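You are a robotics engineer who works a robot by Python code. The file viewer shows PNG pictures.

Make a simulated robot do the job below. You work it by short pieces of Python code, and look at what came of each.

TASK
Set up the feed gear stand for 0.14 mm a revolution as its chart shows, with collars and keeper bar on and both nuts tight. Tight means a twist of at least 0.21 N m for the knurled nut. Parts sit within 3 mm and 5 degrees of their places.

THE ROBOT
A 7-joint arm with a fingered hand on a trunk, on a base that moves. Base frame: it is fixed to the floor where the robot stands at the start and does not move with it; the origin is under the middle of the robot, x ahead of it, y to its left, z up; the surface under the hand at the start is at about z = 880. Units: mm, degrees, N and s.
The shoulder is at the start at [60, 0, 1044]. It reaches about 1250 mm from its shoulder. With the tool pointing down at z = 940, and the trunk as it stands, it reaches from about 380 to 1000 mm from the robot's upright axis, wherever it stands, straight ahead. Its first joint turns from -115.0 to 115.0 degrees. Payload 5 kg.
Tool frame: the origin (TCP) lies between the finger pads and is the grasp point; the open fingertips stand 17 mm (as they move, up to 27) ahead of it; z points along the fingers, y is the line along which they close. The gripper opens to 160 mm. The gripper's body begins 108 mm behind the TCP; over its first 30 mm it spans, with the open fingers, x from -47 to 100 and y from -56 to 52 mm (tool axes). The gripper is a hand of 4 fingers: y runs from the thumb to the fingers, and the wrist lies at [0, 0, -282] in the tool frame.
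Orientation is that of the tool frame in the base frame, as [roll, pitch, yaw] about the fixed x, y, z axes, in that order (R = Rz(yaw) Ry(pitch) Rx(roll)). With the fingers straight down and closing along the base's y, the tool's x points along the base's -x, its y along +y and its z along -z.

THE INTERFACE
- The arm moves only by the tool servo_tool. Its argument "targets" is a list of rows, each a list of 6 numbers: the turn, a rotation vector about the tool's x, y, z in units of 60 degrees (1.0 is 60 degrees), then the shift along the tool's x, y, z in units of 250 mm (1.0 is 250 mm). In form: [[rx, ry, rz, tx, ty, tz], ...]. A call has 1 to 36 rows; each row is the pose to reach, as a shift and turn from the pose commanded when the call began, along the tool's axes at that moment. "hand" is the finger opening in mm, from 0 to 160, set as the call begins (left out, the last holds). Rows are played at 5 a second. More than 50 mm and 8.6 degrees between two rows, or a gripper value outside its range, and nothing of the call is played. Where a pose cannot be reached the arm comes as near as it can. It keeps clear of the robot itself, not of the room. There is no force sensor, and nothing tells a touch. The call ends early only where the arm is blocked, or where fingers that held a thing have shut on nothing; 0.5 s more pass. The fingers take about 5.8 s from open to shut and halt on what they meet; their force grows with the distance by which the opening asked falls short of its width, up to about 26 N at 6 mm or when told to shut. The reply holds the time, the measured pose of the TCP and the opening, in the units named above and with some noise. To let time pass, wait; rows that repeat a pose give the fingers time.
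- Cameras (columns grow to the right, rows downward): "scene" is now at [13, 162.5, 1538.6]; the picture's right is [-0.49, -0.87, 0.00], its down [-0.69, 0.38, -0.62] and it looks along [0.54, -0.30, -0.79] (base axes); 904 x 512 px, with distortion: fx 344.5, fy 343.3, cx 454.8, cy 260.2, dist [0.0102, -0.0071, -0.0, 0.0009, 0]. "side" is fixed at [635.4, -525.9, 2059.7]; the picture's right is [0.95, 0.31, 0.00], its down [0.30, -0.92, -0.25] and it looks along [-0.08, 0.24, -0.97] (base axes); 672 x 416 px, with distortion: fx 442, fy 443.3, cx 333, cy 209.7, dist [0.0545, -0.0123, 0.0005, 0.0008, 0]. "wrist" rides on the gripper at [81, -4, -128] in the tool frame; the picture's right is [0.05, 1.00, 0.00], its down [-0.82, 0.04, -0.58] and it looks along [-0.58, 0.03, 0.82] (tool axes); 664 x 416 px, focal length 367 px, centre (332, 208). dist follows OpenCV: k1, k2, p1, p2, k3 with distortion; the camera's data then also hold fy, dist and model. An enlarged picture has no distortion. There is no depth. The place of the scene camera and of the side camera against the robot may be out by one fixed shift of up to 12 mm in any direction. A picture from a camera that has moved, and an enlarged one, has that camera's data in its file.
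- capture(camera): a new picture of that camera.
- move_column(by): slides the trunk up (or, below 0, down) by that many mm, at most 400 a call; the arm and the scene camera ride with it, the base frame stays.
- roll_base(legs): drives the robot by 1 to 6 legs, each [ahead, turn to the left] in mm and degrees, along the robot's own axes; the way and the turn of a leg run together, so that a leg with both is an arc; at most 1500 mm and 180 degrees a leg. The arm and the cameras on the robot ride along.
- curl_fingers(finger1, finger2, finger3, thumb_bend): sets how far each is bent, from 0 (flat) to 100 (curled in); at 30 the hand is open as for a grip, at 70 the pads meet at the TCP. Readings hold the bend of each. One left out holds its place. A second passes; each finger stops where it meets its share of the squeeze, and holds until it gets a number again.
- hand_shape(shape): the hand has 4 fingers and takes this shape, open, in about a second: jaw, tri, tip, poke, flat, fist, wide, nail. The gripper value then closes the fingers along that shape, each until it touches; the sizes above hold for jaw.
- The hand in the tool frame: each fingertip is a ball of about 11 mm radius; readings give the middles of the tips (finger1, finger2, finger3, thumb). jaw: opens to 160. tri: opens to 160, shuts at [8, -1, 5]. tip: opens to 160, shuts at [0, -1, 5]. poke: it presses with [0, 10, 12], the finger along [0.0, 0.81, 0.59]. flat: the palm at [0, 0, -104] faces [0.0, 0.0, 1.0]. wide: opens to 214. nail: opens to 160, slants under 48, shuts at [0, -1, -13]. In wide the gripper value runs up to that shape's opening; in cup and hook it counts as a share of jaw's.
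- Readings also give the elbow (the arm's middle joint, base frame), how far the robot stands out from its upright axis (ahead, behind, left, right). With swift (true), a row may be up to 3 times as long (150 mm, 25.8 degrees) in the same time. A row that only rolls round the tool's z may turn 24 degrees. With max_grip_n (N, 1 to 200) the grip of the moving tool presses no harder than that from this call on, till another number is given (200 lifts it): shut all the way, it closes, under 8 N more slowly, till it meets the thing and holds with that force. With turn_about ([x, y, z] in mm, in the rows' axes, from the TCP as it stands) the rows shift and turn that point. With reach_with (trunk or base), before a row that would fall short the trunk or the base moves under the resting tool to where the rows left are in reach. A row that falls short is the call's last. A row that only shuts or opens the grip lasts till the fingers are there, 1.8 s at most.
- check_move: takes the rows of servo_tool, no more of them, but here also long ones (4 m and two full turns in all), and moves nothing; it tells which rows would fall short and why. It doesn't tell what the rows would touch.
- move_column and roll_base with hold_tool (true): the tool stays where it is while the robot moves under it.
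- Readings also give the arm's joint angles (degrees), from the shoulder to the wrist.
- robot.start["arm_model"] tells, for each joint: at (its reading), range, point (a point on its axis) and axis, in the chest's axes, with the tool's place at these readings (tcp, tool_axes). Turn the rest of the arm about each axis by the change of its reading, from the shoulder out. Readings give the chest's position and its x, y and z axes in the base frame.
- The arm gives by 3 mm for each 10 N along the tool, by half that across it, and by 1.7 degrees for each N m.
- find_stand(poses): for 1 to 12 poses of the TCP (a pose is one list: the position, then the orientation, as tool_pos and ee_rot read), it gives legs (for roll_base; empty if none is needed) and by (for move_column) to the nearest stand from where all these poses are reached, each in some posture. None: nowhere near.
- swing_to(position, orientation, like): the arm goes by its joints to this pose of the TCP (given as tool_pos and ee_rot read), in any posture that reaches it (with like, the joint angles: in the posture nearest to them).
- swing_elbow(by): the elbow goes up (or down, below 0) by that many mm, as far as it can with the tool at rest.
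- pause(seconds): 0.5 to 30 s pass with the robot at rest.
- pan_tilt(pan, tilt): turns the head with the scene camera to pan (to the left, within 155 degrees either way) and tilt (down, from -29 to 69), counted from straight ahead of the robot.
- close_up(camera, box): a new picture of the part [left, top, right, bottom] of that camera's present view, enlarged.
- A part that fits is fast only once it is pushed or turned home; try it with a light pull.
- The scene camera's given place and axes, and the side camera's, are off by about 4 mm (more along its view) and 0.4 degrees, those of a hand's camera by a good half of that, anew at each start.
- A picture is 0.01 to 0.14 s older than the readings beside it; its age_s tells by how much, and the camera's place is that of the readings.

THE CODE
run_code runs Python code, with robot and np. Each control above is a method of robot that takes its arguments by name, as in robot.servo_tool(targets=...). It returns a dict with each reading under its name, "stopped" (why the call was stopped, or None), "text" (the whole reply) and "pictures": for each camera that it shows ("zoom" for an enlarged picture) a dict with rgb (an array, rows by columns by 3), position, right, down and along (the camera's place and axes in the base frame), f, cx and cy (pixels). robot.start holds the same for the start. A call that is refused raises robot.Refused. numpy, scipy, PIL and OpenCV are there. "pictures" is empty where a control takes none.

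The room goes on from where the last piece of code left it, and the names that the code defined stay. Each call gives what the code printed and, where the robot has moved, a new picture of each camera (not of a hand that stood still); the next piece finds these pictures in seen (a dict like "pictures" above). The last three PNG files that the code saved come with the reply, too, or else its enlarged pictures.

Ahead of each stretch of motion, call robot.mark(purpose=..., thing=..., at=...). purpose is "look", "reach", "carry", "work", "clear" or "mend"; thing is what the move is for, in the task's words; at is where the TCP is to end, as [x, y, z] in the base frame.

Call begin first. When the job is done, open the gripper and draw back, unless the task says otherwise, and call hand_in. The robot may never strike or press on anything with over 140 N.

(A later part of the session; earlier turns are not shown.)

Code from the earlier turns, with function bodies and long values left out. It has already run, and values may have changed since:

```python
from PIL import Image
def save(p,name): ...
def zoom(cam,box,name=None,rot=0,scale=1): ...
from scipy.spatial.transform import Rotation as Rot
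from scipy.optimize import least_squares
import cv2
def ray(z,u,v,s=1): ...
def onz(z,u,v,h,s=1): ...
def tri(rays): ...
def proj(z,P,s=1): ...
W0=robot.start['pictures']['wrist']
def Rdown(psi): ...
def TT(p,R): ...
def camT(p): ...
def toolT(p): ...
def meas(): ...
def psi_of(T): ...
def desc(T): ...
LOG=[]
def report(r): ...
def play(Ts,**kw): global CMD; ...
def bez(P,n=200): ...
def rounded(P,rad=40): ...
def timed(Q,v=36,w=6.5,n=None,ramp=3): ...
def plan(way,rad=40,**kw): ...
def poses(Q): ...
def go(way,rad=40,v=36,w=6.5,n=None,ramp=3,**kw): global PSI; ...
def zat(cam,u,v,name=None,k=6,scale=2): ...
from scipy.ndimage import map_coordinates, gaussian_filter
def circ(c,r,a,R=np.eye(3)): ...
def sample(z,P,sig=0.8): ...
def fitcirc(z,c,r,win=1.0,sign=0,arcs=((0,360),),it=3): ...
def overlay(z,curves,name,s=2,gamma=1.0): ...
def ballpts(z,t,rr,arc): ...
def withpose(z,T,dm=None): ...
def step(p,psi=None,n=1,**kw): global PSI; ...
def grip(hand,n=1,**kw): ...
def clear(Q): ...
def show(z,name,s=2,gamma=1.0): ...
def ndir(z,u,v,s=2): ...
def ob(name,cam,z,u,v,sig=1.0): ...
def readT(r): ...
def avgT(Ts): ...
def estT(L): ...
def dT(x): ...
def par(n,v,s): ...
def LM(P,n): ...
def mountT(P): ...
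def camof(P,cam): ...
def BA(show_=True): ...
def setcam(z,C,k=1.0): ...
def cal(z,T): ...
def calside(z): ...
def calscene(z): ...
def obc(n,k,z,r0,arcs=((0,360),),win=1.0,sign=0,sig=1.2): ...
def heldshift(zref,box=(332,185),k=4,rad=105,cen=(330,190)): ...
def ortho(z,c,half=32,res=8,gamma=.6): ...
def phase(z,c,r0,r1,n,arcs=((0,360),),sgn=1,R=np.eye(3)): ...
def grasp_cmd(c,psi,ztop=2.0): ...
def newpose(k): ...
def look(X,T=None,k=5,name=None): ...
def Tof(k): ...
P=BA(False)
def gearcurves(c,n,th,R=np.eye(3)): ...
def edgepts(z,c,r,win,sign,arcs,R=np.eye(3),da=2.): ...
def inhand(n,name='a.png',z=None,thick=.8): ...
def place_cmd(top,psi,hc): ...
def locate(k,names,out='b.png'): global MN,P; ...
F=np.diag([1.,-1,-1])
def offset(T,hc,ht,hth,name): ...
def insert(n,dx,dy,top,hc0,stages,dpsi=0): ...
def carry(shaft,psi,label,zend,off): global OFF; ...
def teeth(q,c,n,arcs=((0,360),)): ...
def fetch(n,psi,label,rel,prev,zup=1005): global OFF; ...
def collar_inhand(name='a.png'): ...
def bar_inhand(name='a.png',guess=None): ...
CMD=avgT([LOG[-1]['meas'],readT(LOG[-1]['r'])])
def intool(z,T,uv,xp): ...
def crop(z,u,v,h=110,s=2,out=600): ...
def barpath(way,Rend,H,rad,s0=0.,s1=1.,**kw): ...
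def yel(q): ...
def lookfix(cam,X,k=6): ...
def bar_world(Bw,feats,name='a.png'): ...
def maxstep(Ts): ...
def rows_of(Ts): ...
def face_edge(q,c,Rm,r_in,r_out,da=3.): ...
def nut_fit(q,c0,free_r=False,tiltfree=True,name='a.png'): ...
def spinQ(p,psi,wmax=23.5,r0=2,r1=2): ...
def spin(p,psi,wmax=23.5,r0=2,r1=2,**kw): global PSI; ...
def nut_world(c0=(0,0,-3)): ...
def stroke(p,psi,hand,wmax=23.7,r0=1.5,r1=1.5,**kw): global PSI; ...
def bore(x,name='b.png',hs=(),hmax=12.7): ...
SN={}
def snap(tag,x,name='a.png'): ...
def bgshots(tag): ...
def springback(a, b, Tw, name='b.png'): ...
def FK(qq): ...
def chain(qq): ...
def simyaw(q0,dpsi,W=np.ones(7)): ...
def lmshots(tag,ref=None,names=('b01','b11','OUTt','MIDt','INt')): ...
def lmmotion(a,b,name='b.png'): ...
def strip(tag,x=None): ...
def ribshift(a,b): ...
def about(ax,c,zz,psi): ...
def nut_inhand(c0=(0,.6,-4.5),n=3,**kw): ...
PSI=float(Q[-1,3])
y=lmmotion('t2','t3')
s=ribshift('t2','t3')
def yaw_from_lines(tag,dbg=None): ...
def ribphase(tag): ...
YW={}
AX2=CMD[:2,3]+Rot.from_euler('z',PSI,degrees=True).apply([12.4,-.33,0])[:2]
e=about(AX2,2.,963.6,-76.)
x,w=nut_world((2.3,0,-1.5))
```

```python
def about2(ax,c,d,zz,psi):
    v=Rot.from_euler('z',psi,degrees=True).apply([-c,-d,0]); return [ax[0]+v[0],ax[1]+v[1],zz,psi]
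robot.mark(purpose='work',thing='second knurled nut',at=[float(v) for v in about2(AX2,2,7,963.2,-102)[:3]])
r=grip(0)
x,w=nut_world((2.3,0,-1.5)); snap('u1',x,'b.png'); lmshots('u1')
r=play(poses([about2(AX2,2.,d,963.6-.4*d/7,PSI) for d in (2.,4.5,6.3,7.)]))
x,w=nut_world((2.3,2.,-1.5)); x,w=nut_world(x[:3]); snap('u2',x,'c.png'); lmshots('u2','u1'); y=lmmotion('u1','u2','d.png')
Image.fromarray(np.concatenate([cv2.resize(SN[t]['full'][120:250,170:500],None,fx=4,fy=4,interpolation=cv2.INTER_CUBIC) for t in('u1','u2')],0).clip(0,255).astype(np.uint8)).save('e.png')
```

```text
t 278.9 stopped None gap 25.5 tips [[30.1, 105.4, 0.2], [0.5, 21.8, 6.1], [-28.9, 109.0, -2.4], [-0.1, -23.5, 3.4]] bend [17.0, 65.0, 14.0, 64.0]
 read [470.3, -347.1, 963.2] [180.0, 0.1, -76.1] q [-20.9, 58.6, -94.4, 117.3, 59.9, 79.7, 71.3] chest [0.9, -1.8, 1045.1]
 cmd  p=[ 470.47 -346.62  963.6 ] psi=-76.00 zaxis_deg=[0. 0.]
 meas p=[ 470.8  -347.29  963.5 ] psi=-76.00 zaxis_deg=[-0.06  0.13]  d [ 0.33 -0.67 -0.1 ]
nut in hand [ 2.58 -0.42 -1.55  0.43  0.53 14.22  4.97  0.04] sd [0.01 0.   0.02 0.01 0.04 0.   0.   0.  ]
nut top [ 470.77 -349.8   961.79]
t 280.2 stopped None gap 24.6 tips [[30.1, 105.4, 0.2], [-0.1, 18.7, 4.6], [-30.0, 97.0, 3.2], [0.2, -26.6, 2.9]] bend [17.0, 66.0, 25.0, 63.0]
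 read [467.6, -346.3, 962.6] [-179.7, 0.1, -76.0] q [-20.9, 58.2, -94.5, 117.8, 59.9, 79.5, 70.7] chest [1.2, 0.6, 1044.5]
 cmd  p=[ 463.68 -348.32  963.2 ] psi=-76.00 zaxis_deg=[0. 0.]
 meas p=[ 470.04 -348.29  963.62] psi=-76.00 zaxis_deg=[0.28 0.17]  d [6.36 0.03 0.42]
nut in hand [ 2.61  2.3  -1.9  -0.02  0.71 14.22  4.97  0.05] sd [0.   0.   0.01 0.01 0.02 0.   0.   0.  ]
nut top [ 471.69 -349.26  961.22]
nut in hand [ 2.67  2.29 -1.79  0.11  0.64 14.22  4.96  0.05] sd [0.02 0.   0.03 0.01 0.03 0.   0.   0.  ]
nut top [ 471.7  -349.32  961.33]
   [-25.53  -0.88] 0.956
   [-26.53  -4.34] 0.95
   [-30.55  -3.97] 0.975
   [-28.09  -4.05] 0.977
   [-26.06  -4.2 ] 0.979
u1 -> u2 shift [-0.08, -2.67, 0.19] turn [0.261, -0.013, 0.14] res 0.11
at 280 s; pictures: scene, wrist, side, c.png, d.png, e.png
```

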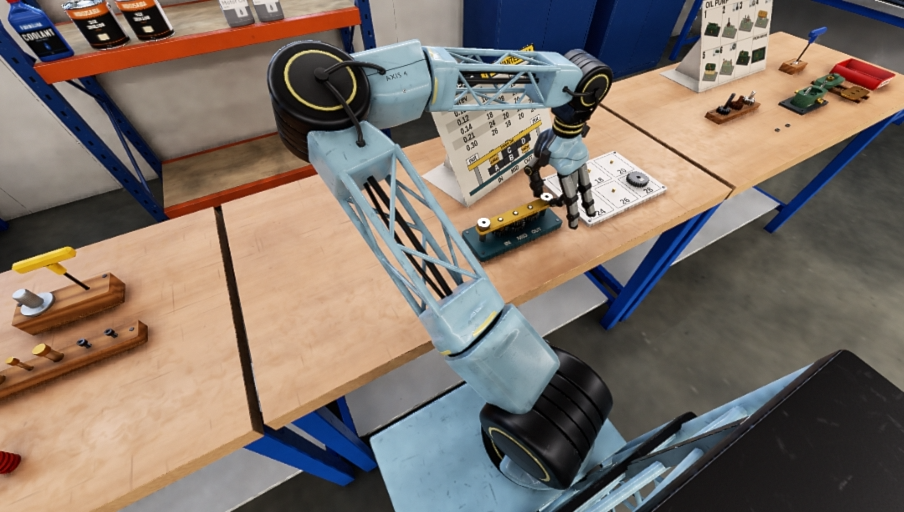

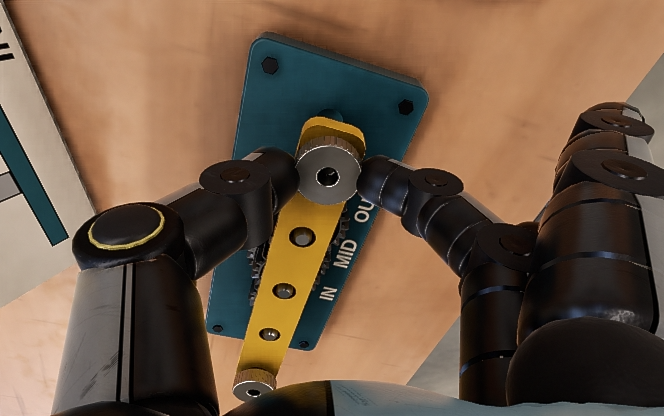

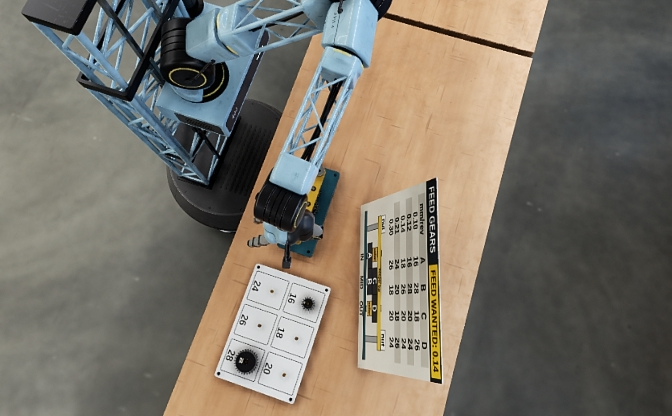

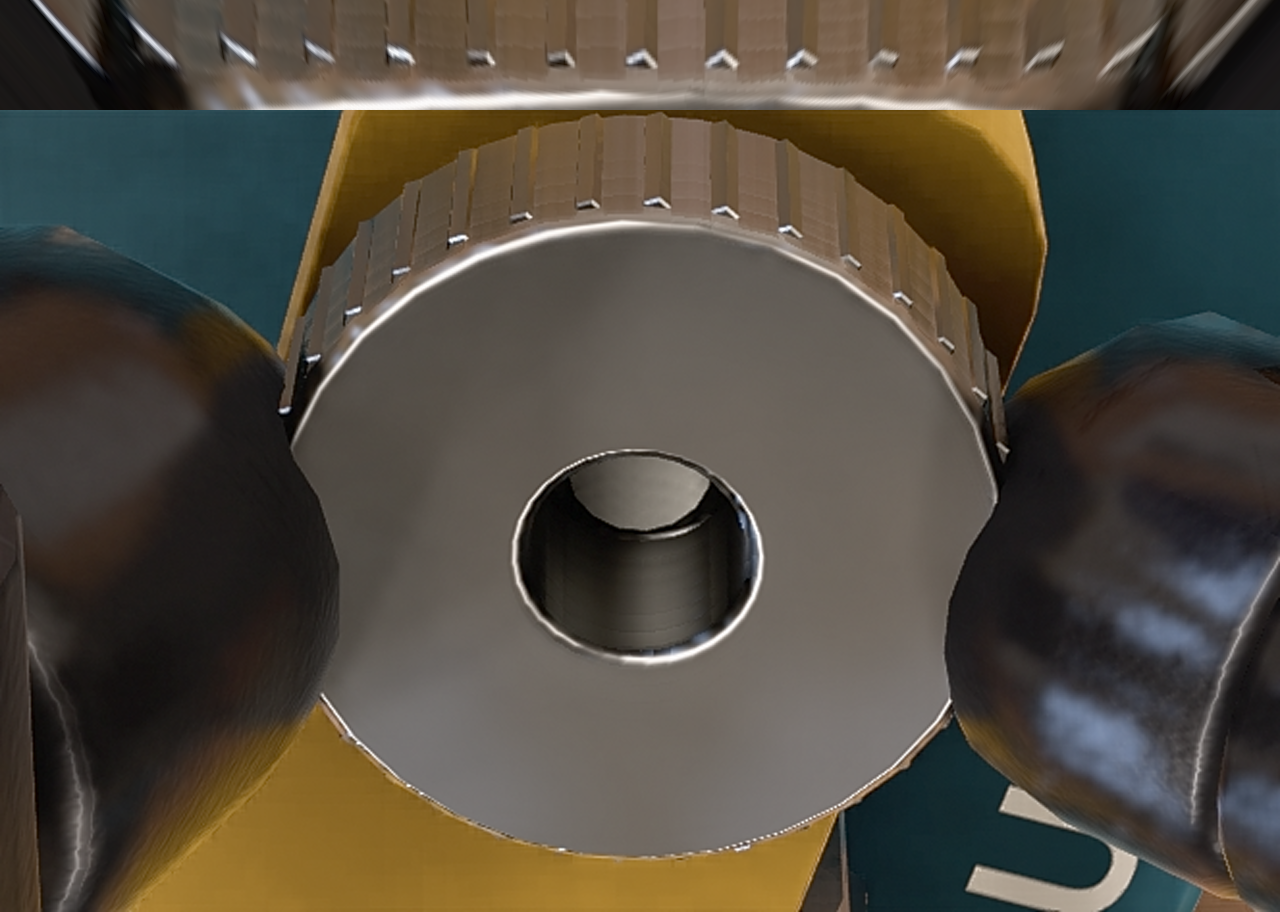

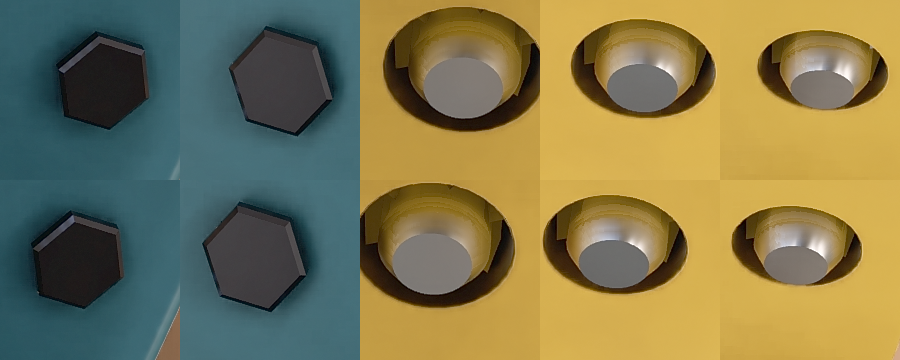

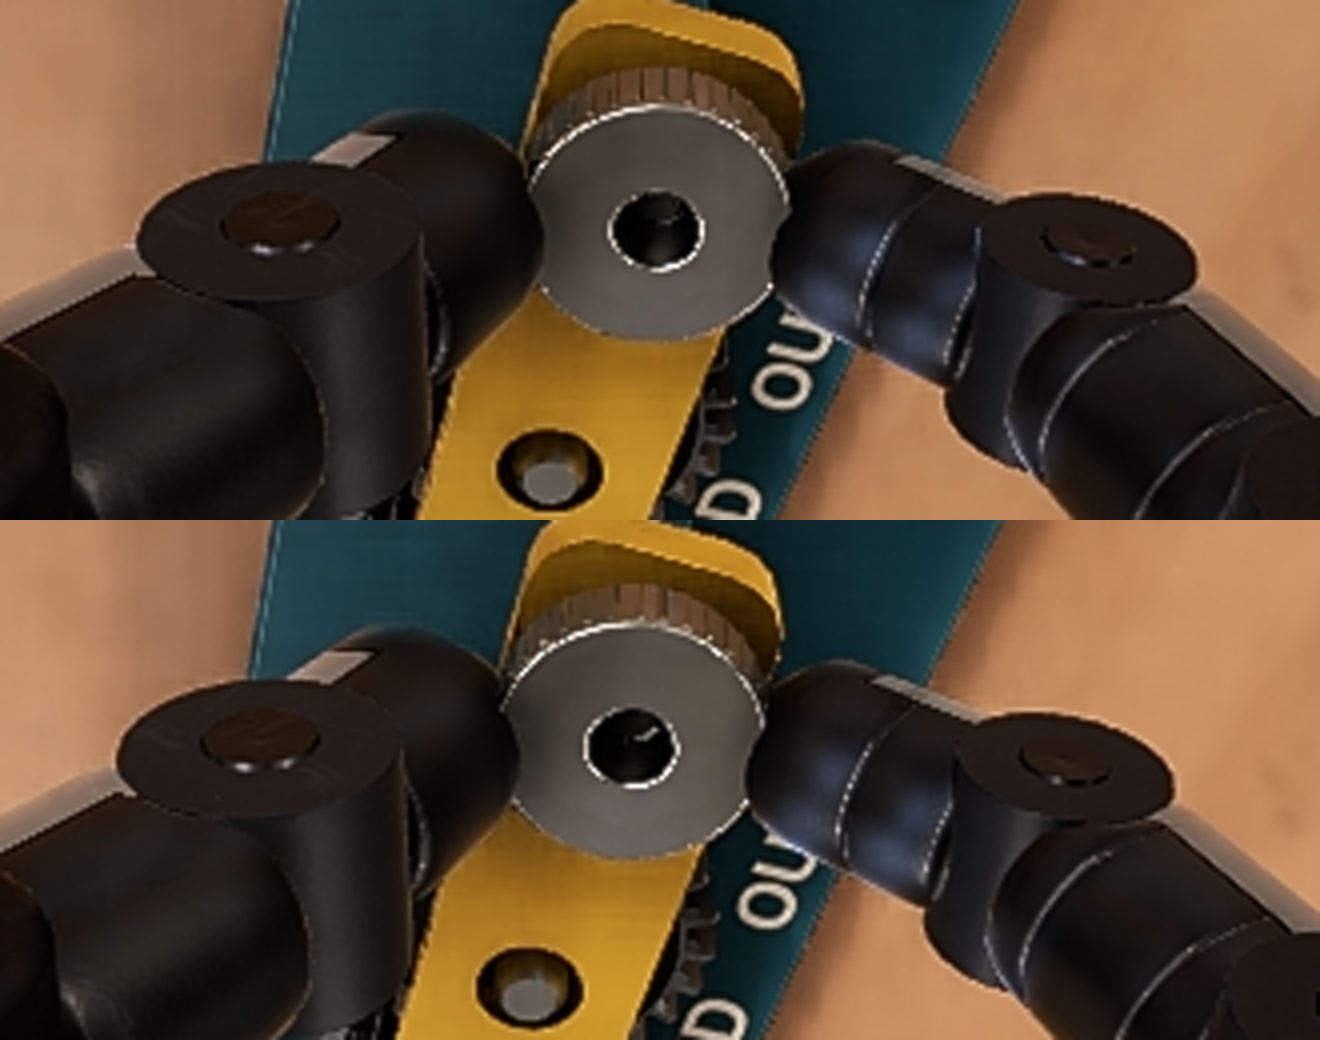

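```python
ds=np.cumsum([1,2.5,3.5,3.5,3.5,3.5,3.3,2.5,1.5,.7,.3,.15,.05])
Q=np.array([about2(AX2,2.,7.,963.2,PSI-d) for d in ds])
r=play(poses(Q)); PSI=float(Q[-1,3])
T=avgT([LOG[-1]['meas'],readT(LOG[-1]['r'])]); c0=F@(np.linalg.inv(T)@[471.4,-348.8,961.8,1])[:3]; print(c0)
x,w=nut_world(c0); x,w=nut_world(x[:3]); snap('u3',x,'c.png'); lmshots('u3'); print(yaw_from_lines('u3'))
```

```text
t 283.1 stopped None gap 24.1 tips [[30.6, 105.7, 0.2], [-0.3, 16.8, 3.9], [-29.9, 94.3, 3.9], [0.2, -26.6, 2.9]] bend [16.0, 68.0, 27.0, 63.0]
 read [468.2, -339.6, 962.9] [-179.5, 0.4, -101.2] q [-21.0, 62.7, -97.5, 118.3, 63.0, 83.8, 93.8] chest [1.2, 0.5, 1044.8]
 cmd  p=[ 464.52 -345.15  963.2 ] psi=-102.00 zaxis_deg=[0. 0.]
 meas p=[ 470.17 -339.64  964.11] psi=-101.29 zaxis_deg=[0.51 0.42]  d [5.64 5.51 0.91]
[ 8.58  3.95 -1.67]
nut in hand [ 7.49  3.69 -1.9  -0.08  0.22 14.22  4.99  0.05] sd [0.02 0.   0.03 0.09 0.07 0.   0.01 0.  ]
nut top [ 471.37 -347.67  961.57]
nut in hand [ 7.52  3.67 -1.84 -0.41  0.32 14.22  4.96  0.06] sd [0.04 0.   0.09 0.01 0.12 0.   0.01 0.  ]
nut top [ 471.34 -347.7   961.64]
(np.float64(-100.96241322166621), np.float64(-101.24295437249883), [(-15, 0.38, 531), (15, 0.26, 411), (50, 0.25, 897)])
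at 283 s; pictures: scene, wrist, side, a.png, c.png
```

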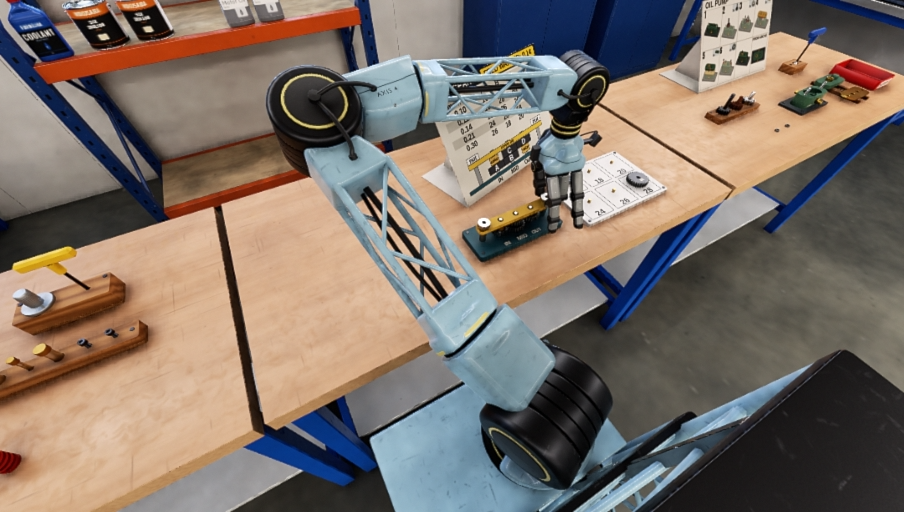

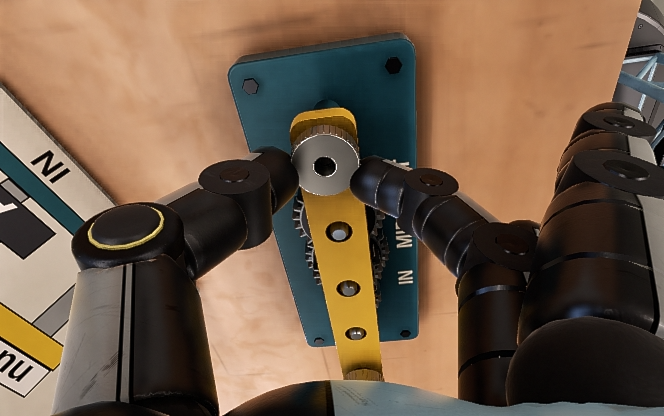

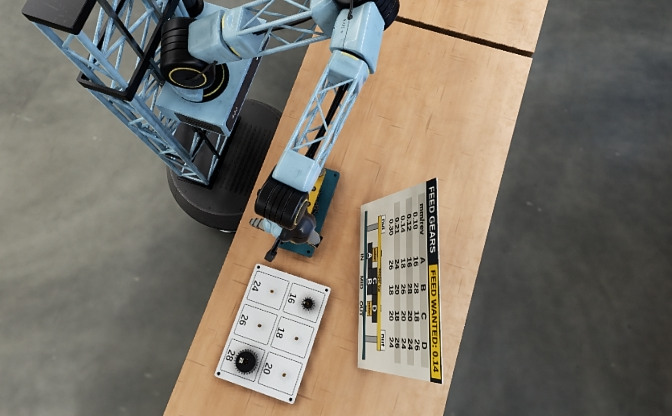

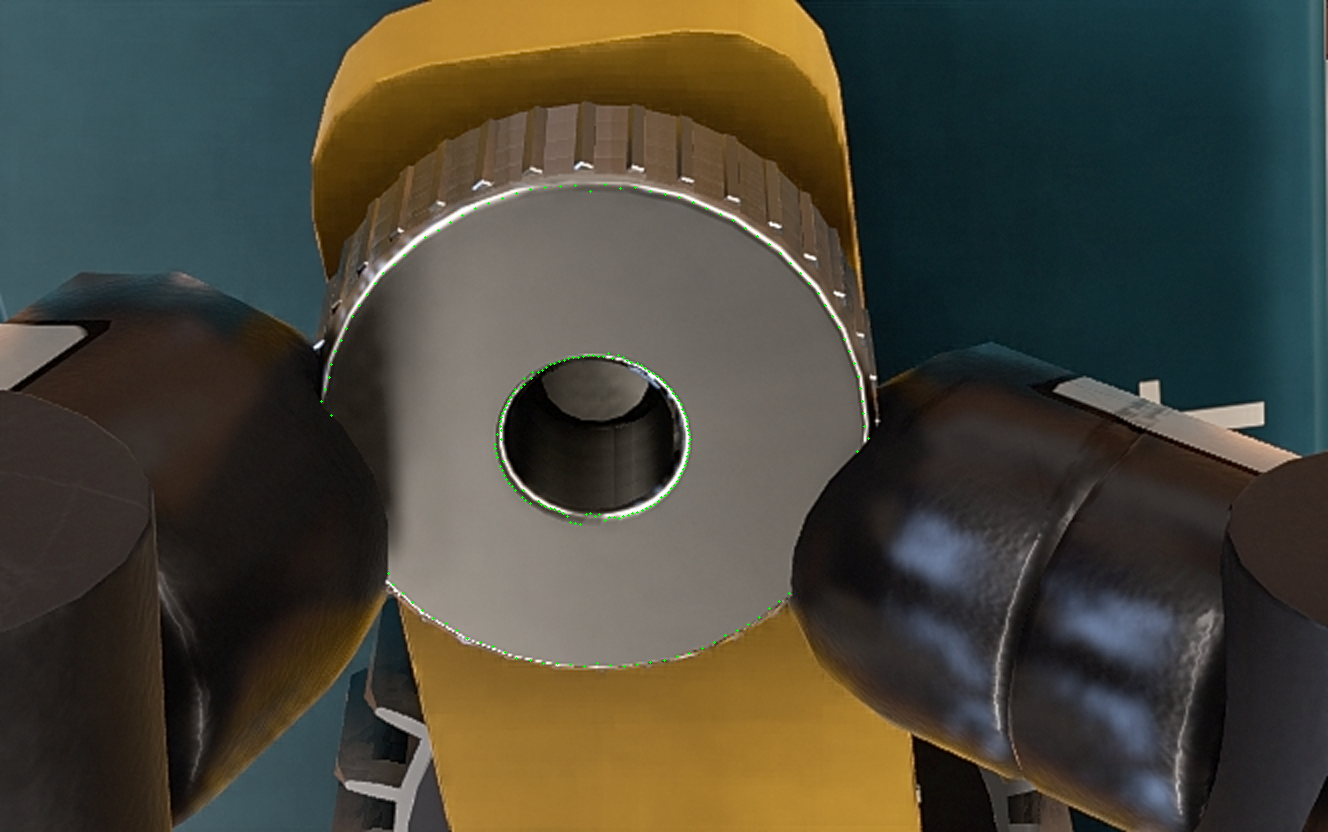

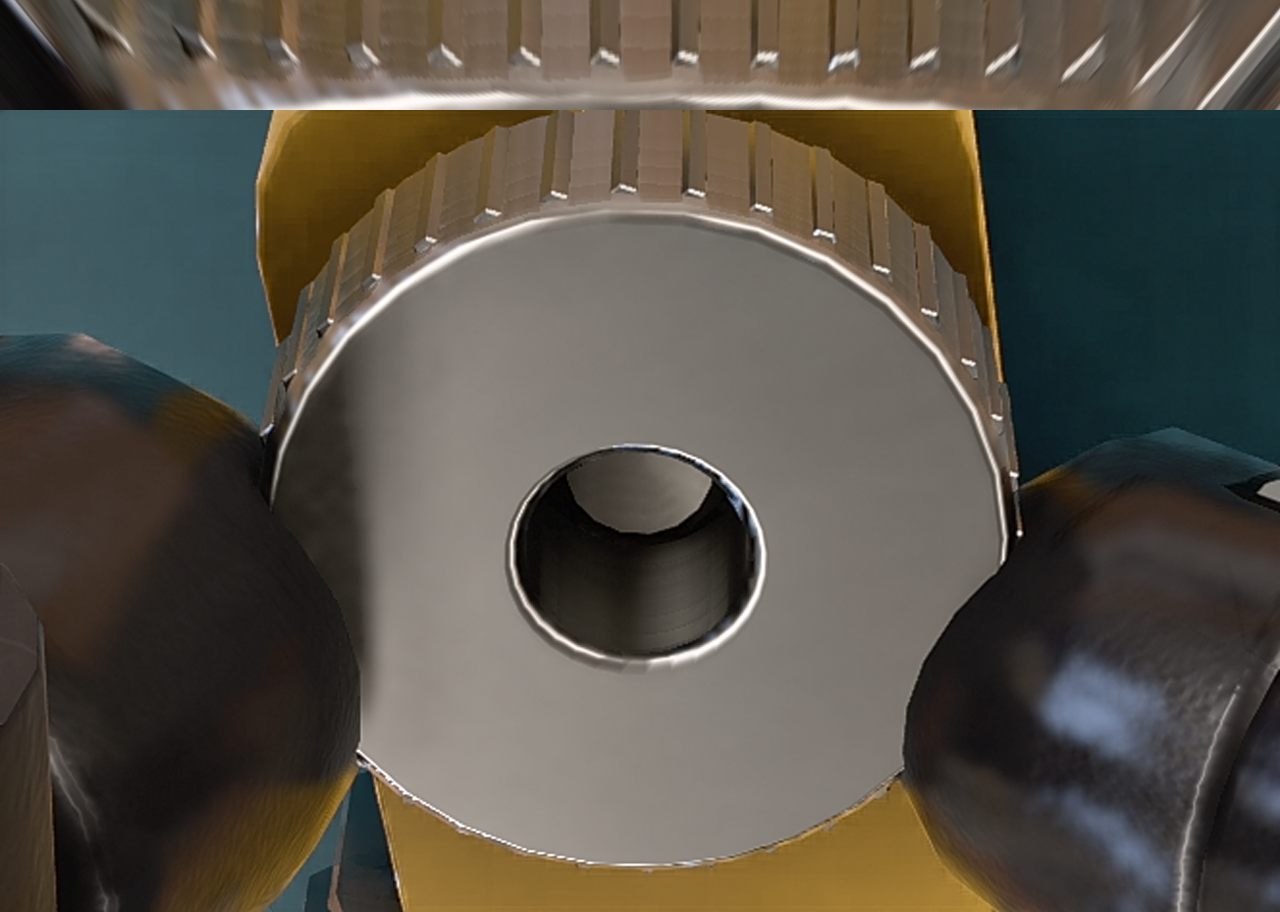

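```python
Q=[about2(AX2,c,d,963.3,PSI) for c,d in ((4,5.),(5,3.7),(5,3.),(4,2.),(2.5,1.),(1,.3))]+[about2(AX2,c,0,963.4,ps) for c,ps in((0,-98.),(-.3,-90.),(-.4,-82.),(-.4,-77.))]
r=play(poses(Q),hand=38); PSI=-77.
x,w=nut_world((0,0,-1.5)); snap('v0',x,'c.png'); print(yaw_from_lines('v0'))
```

```text
t 285.6 stopped None gap 38.0 tips [[29.7, 123.1, -14.5], [0.2, 28.9, 7.1], [-30.0, 124.5, -15.1], [0.4, -31.5, 3.1]] bend [2.0, 61.0, 2.0, 60.0]
 read [471.3, -349.4, 964.3] [-179.8, 0.1, -76.9] q [-20.5, 58.9, -94.5, 117.1, 60.3, 79.9, 71.7] chest [-0.5, 0.6, 1044.7]
 cmd  p=[ 471.05 -348.95  963.4 ] psi=-77.00 zaxis_deg=[0. 0.]
 meas p=[ 473.04 -348.6   965.11] psi=-76.74 zaxis_deg=[0.1  0.03]  d [2.   0.35 1.71]
nut in hand [-0.96  0.07 -2.28  0.38  0.65 14.22  4.97  0.04] sd [0.01 0.   0.02 0.01 0.02 0.   0.   0.  ]
nut top [ 472.02 -348.04  962.42]
(np.float64(-76.7596720808244), np.float64(-76.82060045555339), [(-15, 0.14, 491), (15, 0.11, 496), (-50, 0.1, 743), (50, -0.02, 807)])
at 286 s; pictures: scene, wrist, side, a.png, c.png
```

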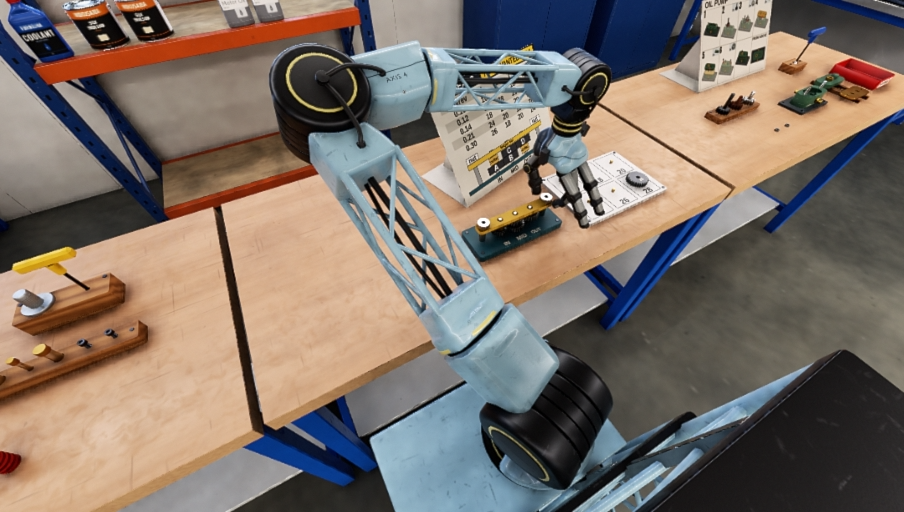

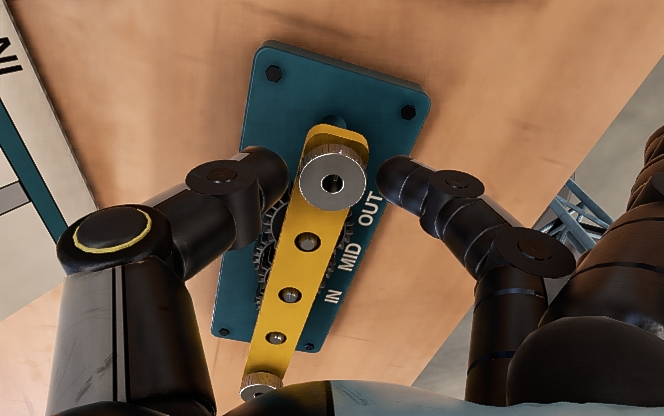

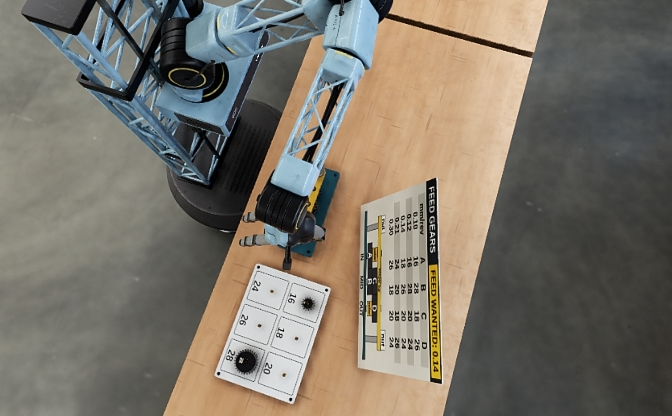

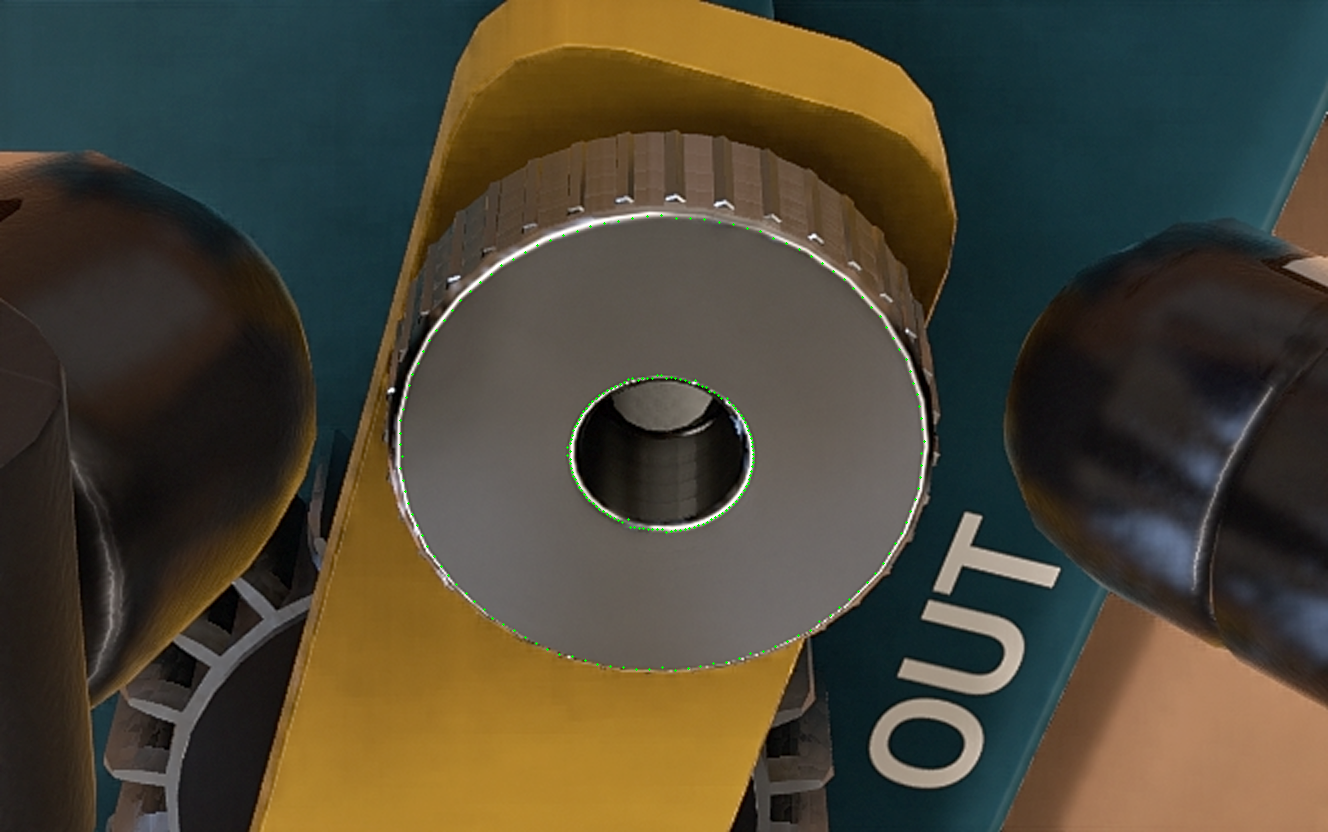

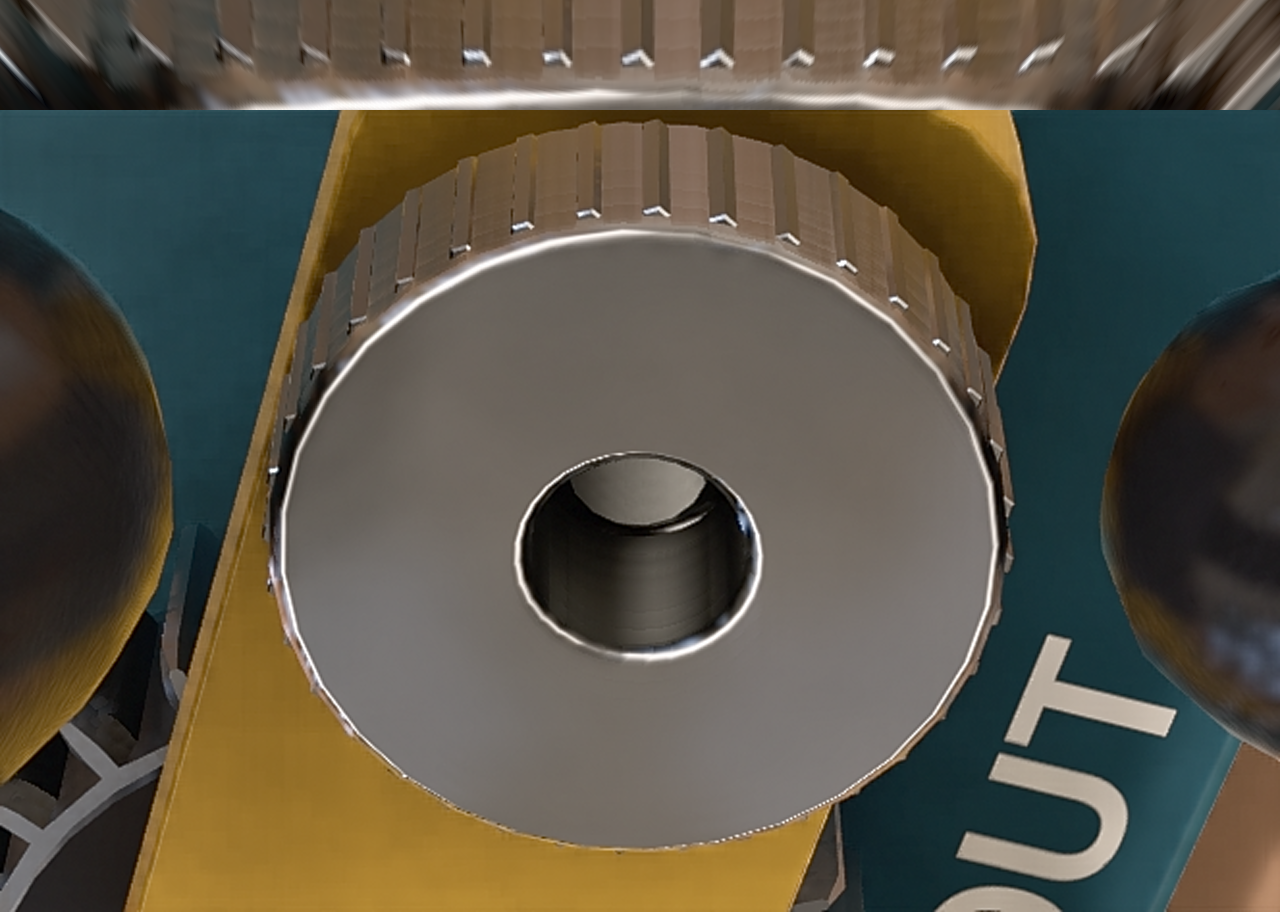

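```python
robot.mark(purpose='work',thing='second knurled nut',at=[float(v) for v in about2(AX2,-3.2,10,962.9,-101)[:3]])
r=grip(0)
x,w=nut_world((-.8,0,-2)); snap('v1',x,'c.png')
ds=np.cumsum([1,2.5,3.5,3.5,3.5,3.3,2.7,2,1.1,.5,.25,.1,.05])
Q=[about2(AX2,c,d,zz,PSI) for c,d,zz in((-.6,2.5,963.3),(-1.4,6.,963.1),(-2.5,9.,963.))]+[about2(AX2,-3.2,10.,962.9,PSI-d) for d in ds]
r=play(poses(Q)); PSI=float(Q[-1][3])
T=avgT([LOG[-1]['meas'],readT(LOG[-1]['r'])]); c0=F@(np.linalg.inv(T)@[471.4,-348.6,961.8,1])[:3]; print(c0)
x,w=nut_world(c0); x,w=nut_world(x[:3]); snap('v3',x,'c.png'); lmshots('v3'); print(yaw_from_lines('v3'))
```

```text
t 287.1 stopped None gap 26.0 tips [[29.7, 110.9, -3.6], [-0.3, 21.3, 5.4], [-30.4, 111.6, -5.2], [0.3, -25.4, 3.0]] bend [13.0, 65.0, 13.0, 63.0]
 read [470.7, -349.8, 964.2] [-180.0, 0.0, -77.0] q [-20.5, 59.0, -94.5, 117.1, 60.3, 79.9, 71.8] chest [-0.7, 0.5, 1044.7]
 cmd  p=[ 471.05 -348.95  963.4 ] psi=-77.00 zaxis_deg=[0. 0.]
 meas p=[ 471.47 -350.01  962.7 ] psi=-76.90 zaxis_deg=[-0.03  0.13]  d [ 0.43 -1.06 -0.7 ]
nut in hand [-0.97  0.49 -1.81  0.35  0.78 14.22  4.96  0.05] sd [0.01 0.   0.01 0.01 0.02 0.   0.   0.  ]
nut top [ 471.34 -348.85  961.64]
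t 290.4 stopped None gap 25.0 tips [[29.9, 94.8, 4.2], [0.5, 15.2, 5.5], [-29.8, 94.0, 4.8], [0.2, -30.4, 4.3]] bend [27.0, 68.0, 27.0, 61.0]
 read [463.9, -354.0, 962.9] [180.0, -0.2, -100.8] q [-19.7, 63.0, -97.4, 117.6, 62.7, 83.6, 92.6] chest [0.3, -1.6, 1043.1]
 cmd  p=[ 460.53 -349.8   962.9 ] psi=-101.00 zaxis_deg=[0. 0.]
 meas p=[ 465.23 -353.64  962.97] psi=-100.81 zaxis_deg=[-0.06 -0.16]  d [ 4.7  -3.84  0.07]
[-6.41  5.74 -1.11]
nut in hand [-5.66  5.96  0.21  1.25 -0.23 14.22  5.04  0.05] sd [0.02 0.   0.03 0.03 0.04 0.   0.   0.  ]
nut top [ 471.47 -349.38  963.12]
nut in hand [-5.68  5.94  0.18  1.36 -0.34 14.22  5.03  0.06] sd [0.01 0.   0.02 0.08 0.04 0.   0.   0.  ]
nut top [ 471.47 -349.35  963.1 ]
(np.float64(-100.75510937637459), np.float64(-100.80694366223703), [(-15, 0.17, 495), (15, 0.17, 360), (-50, 0.05, 607), (50, -0.02, 779)])
at 290 s; pictures: scene, wrist, side, a.png, c.png
```

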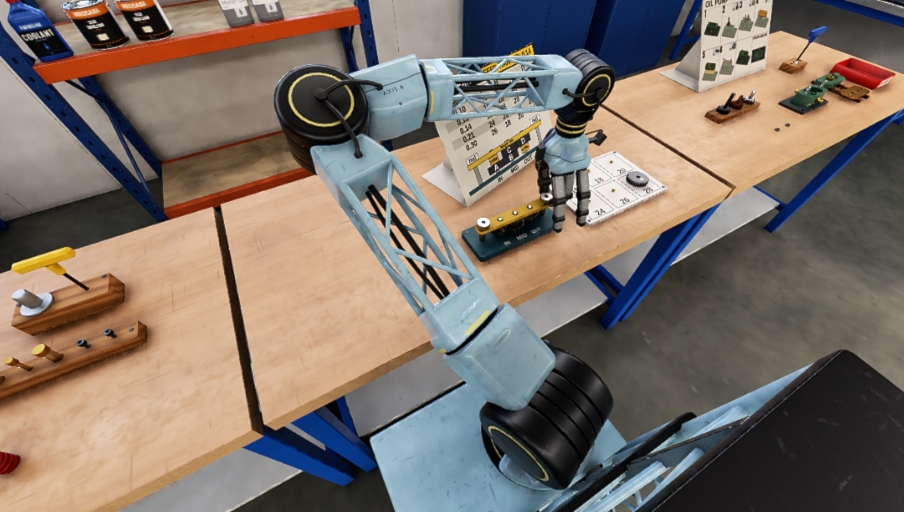

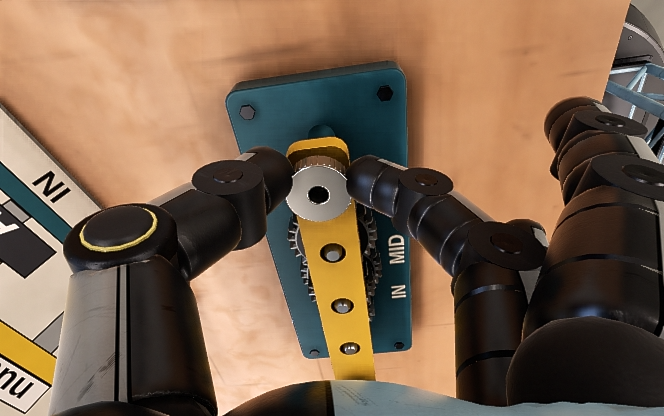

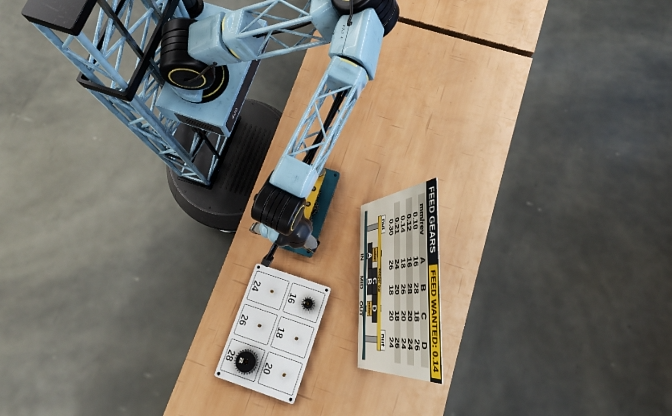

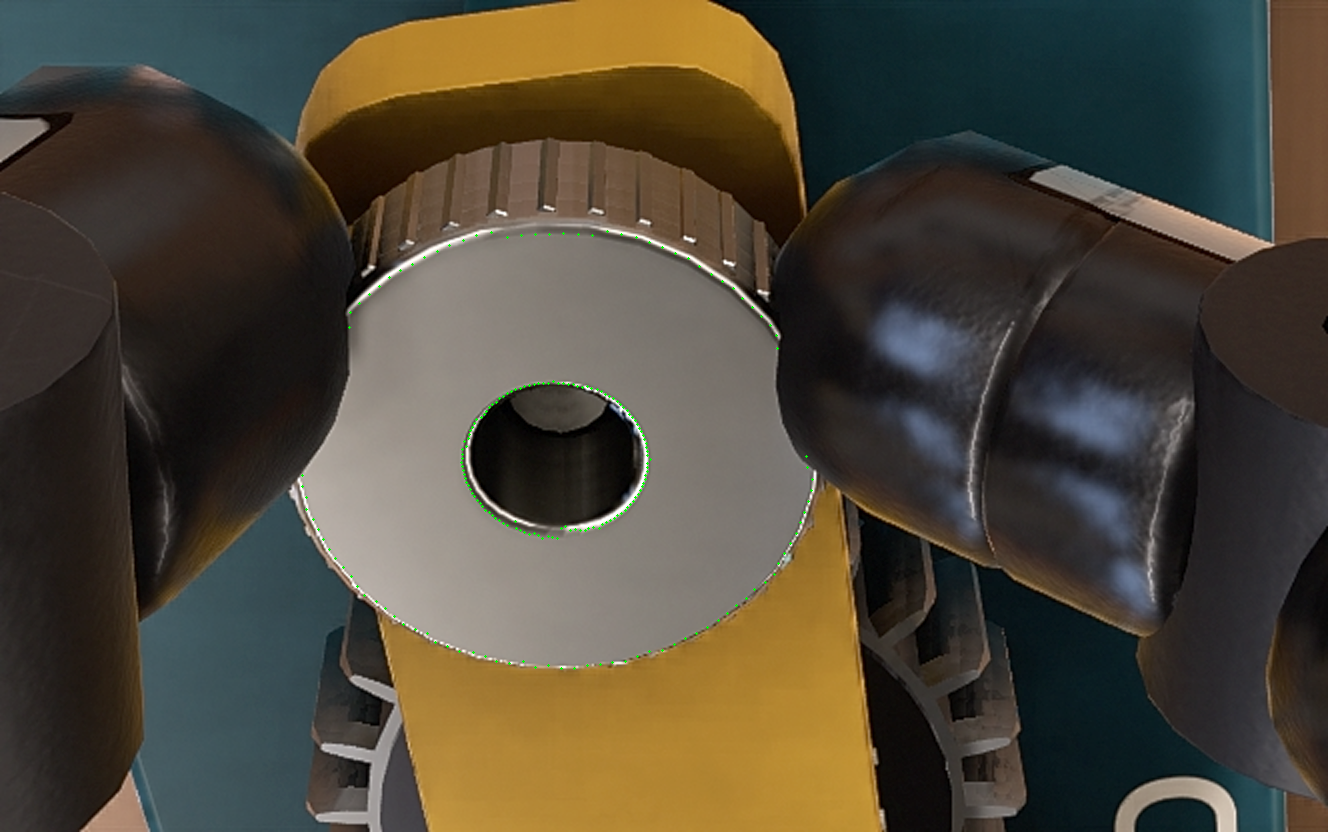

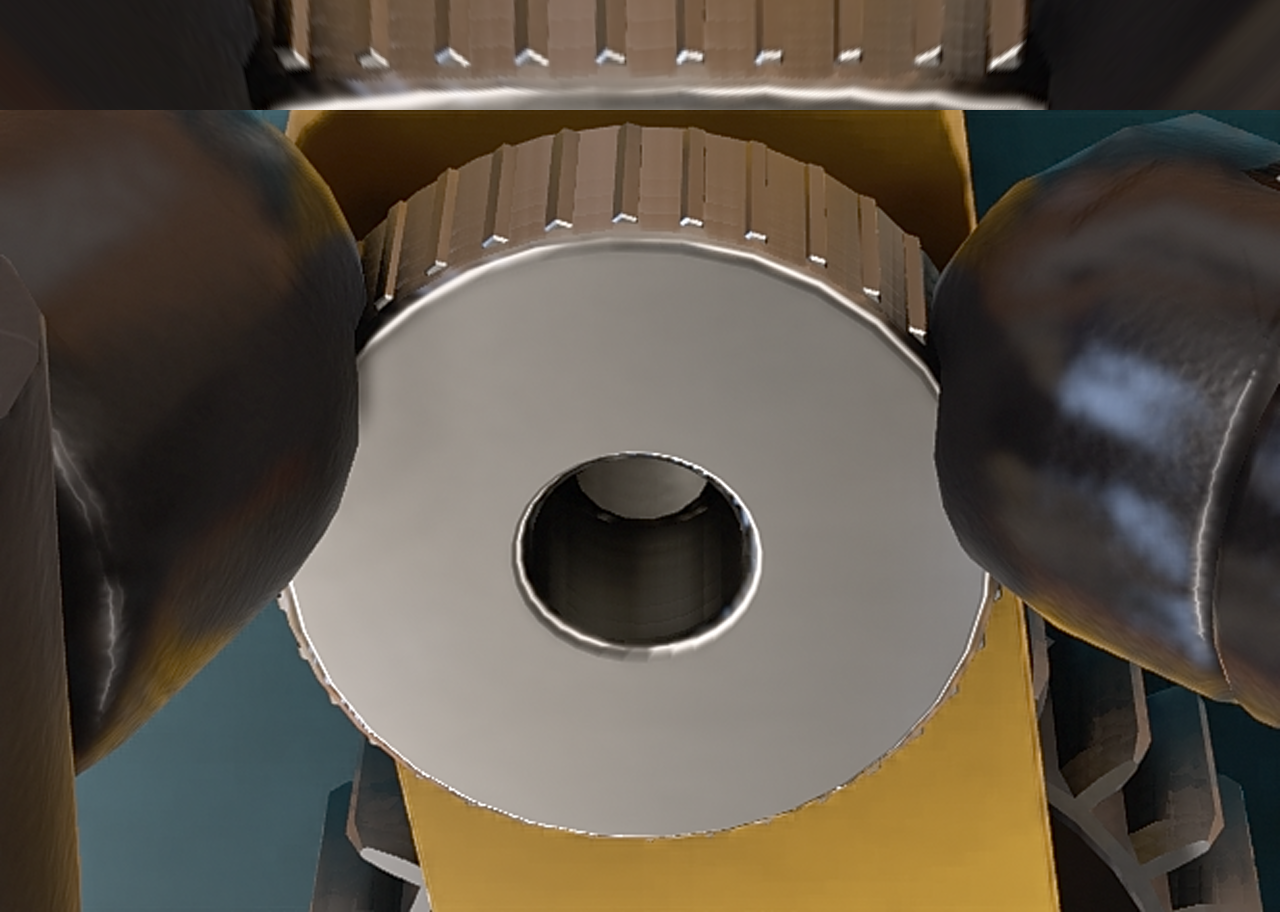

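```python
V={'n4':((1238,272),(38,198)),'n1':((1233,265),(42,190)),'n5b':((1205,243),(60,170)),'s6':((1208,208),(62,138)),'s7':((1210,185),(65,117)),'u2':((1212,313),(65,226)),'u3':((1172,428),(80,334)),'v3':((1195,113),None),'t1':((1125,537),(135,469)),'t2':((1172,407),(88,343))}
for t,vs in V.items():
    q=SN[t]['q']; xx=SN[t]['x']; out=[]
    for v,D,sg in zip(vs,(25.,27.),(-1,1)):
        if v is None: out.append(None); continue
        o,d=ray(q,v[0]*q['rgb'].shape[1]/1280,(v[1]-110)*q['rgb'].shape[0]/802); X=o+d*((9 if sg<0 else 11)-o[0])/d[0]
        X2=o+d*(0-o[2])/d[2]
        out.append((X.round(2).tolist(),'give',round(float(np.sqrt(D*D-xx[0]**2)-sg*(X2[1]-xx[1])),2)))
    print(t,xx[:3].round(2),out)
```

```text
n4 [ 0.16 -0.22 -3.46] [([9.0, -24.65, -13.69], 'give', 3.29), ([11.0, 24.58, -11.39], 'give', 3.74)]
n1 [ 0.44 -0.35 -1.99] [([9.0, -24.57, -13.25], 'give', 3.42), ([11.0, 24.21, -11.08], 'give', 3.91)]
n5b [ 0.46 -0.37 -0.52] [([9.0, -23.45, -13.45], 'give', 4.48), ([11.0, 23.48, -11.29], 'give', 4.59)]
s6 [-1.05 -0.17 -0.38] [([9.0, -23.29, -13.54], 'give', 4.43), ([11.0, 23.67, -11.1], 'give', 4.57)]
s7 [-1.95 -0.1  -0.18] [([9.0, -23.25, -13.64], 'give', 4.36), ([11.0, 23.63, -11.02], 'give', 4.62)]
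u2 [ 2.67  2.29 -1.79] [([9.0, -21.03, -12.95], 'give', 3.8), ([11.0, 25.94, -12.06], 'give', 4.96)]
u3 [ 7.52  3.67 -1.84] [([9.0, -18.07, -12.21], 'give', 4.01), ([11.0, 26.55, -12.19], 'give', 4.86)]
v3 [-5.68  5.94  0.18] [([9.0, -16.2, -12.55], 'give', 4.0), None]
t1 [12.92 -0.07 -2.03] [([9.0, -20.52, -13.68], 'give', 3.29), ([11.0, 20.14, -11.7], 'give', 4.71)]
t2 [ 8.16 -2.07 -0.97] [([9.0, -24.44, -14.5], 'give', 4.11), ([11.0, 20.22, -11.76], 'give', 4.69)]
at 290 s; pictures: none, as the robot has not moved
```

```python
Q=[about2(AX2,c,d,963.2,PSI) for c,d in((-2.5,7.5),(-.5,4.5),(2.,2.5),(3.8,1.5),(4.2,1.2),(2.,1.),(0.2,1.))]
r=play(poses(Q))
T=avgT([LOG[-1]['meas'],readT(LOG[-1]['r'])]); c0=F@(np.linalg.inv(T)@[471.4,-348.6,961.8,1])[:3]; print(c0)
x,w=nut_world(c0); x,w=nut_world(x[:3]); snap('w1',x,'c.png'); print(yaw_from_lines('w1'))
```

```text
t 292.2 stopped None gap 25.0 tips [[29.9, 94.8, 4.2], [0.0, 19.7, 6.2], [-29.8, 94.0, 4.8], [-0.1, -26.1, 3.2]] bend [27.0, 66.0, 27.0, 62.0]
 read [467.9, -352.9, 961.7] [179.8, -0.3, -100.9] q [-19.9, 63.1, -97.2, 117.1, 62.6, 83.6, 93.6] chest [-0.4, -0.2, 1044.7]
 cmd  p=[ 470.01 -348.18  963.2 ] psi=-101.00 zaxis_deg=[0. 0.]
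 meas p=[ 469.26 -353.7   963.23] psi=-101.02 zaxis_deg=[-0.35 -0.21]  d [-0.75 -5.53  0.03]
[-5.16  1.88 -0.63]
nut in hand [-3.84  1.91 -0.27  0.55 -0.51 14.22  4.96  0.05] sd [0.01 0.   0.02 0.04 0.07 0.   0.   0.  ]
nut top [ 471.19 -349.89  962.17]
nut in hand [-4.08  1.9  -0.64  0.6   0.02 14.22  4.97  0.06] sd [0.03 0.01 0.05 0.06 0.11 0.   0.   0.  ]
nut top [ 471.22 -349.66  961.8 ]
(np.float64(-100.95412095839097), np.float64(-100.95820711128638), [(-15, 0.11, 486), (15, 0.13, 418), (-50, 0.01, 592), (50, -0.07, 814)])
at 292 s; pictures: scene, wrist, side, a.png, c.png
```

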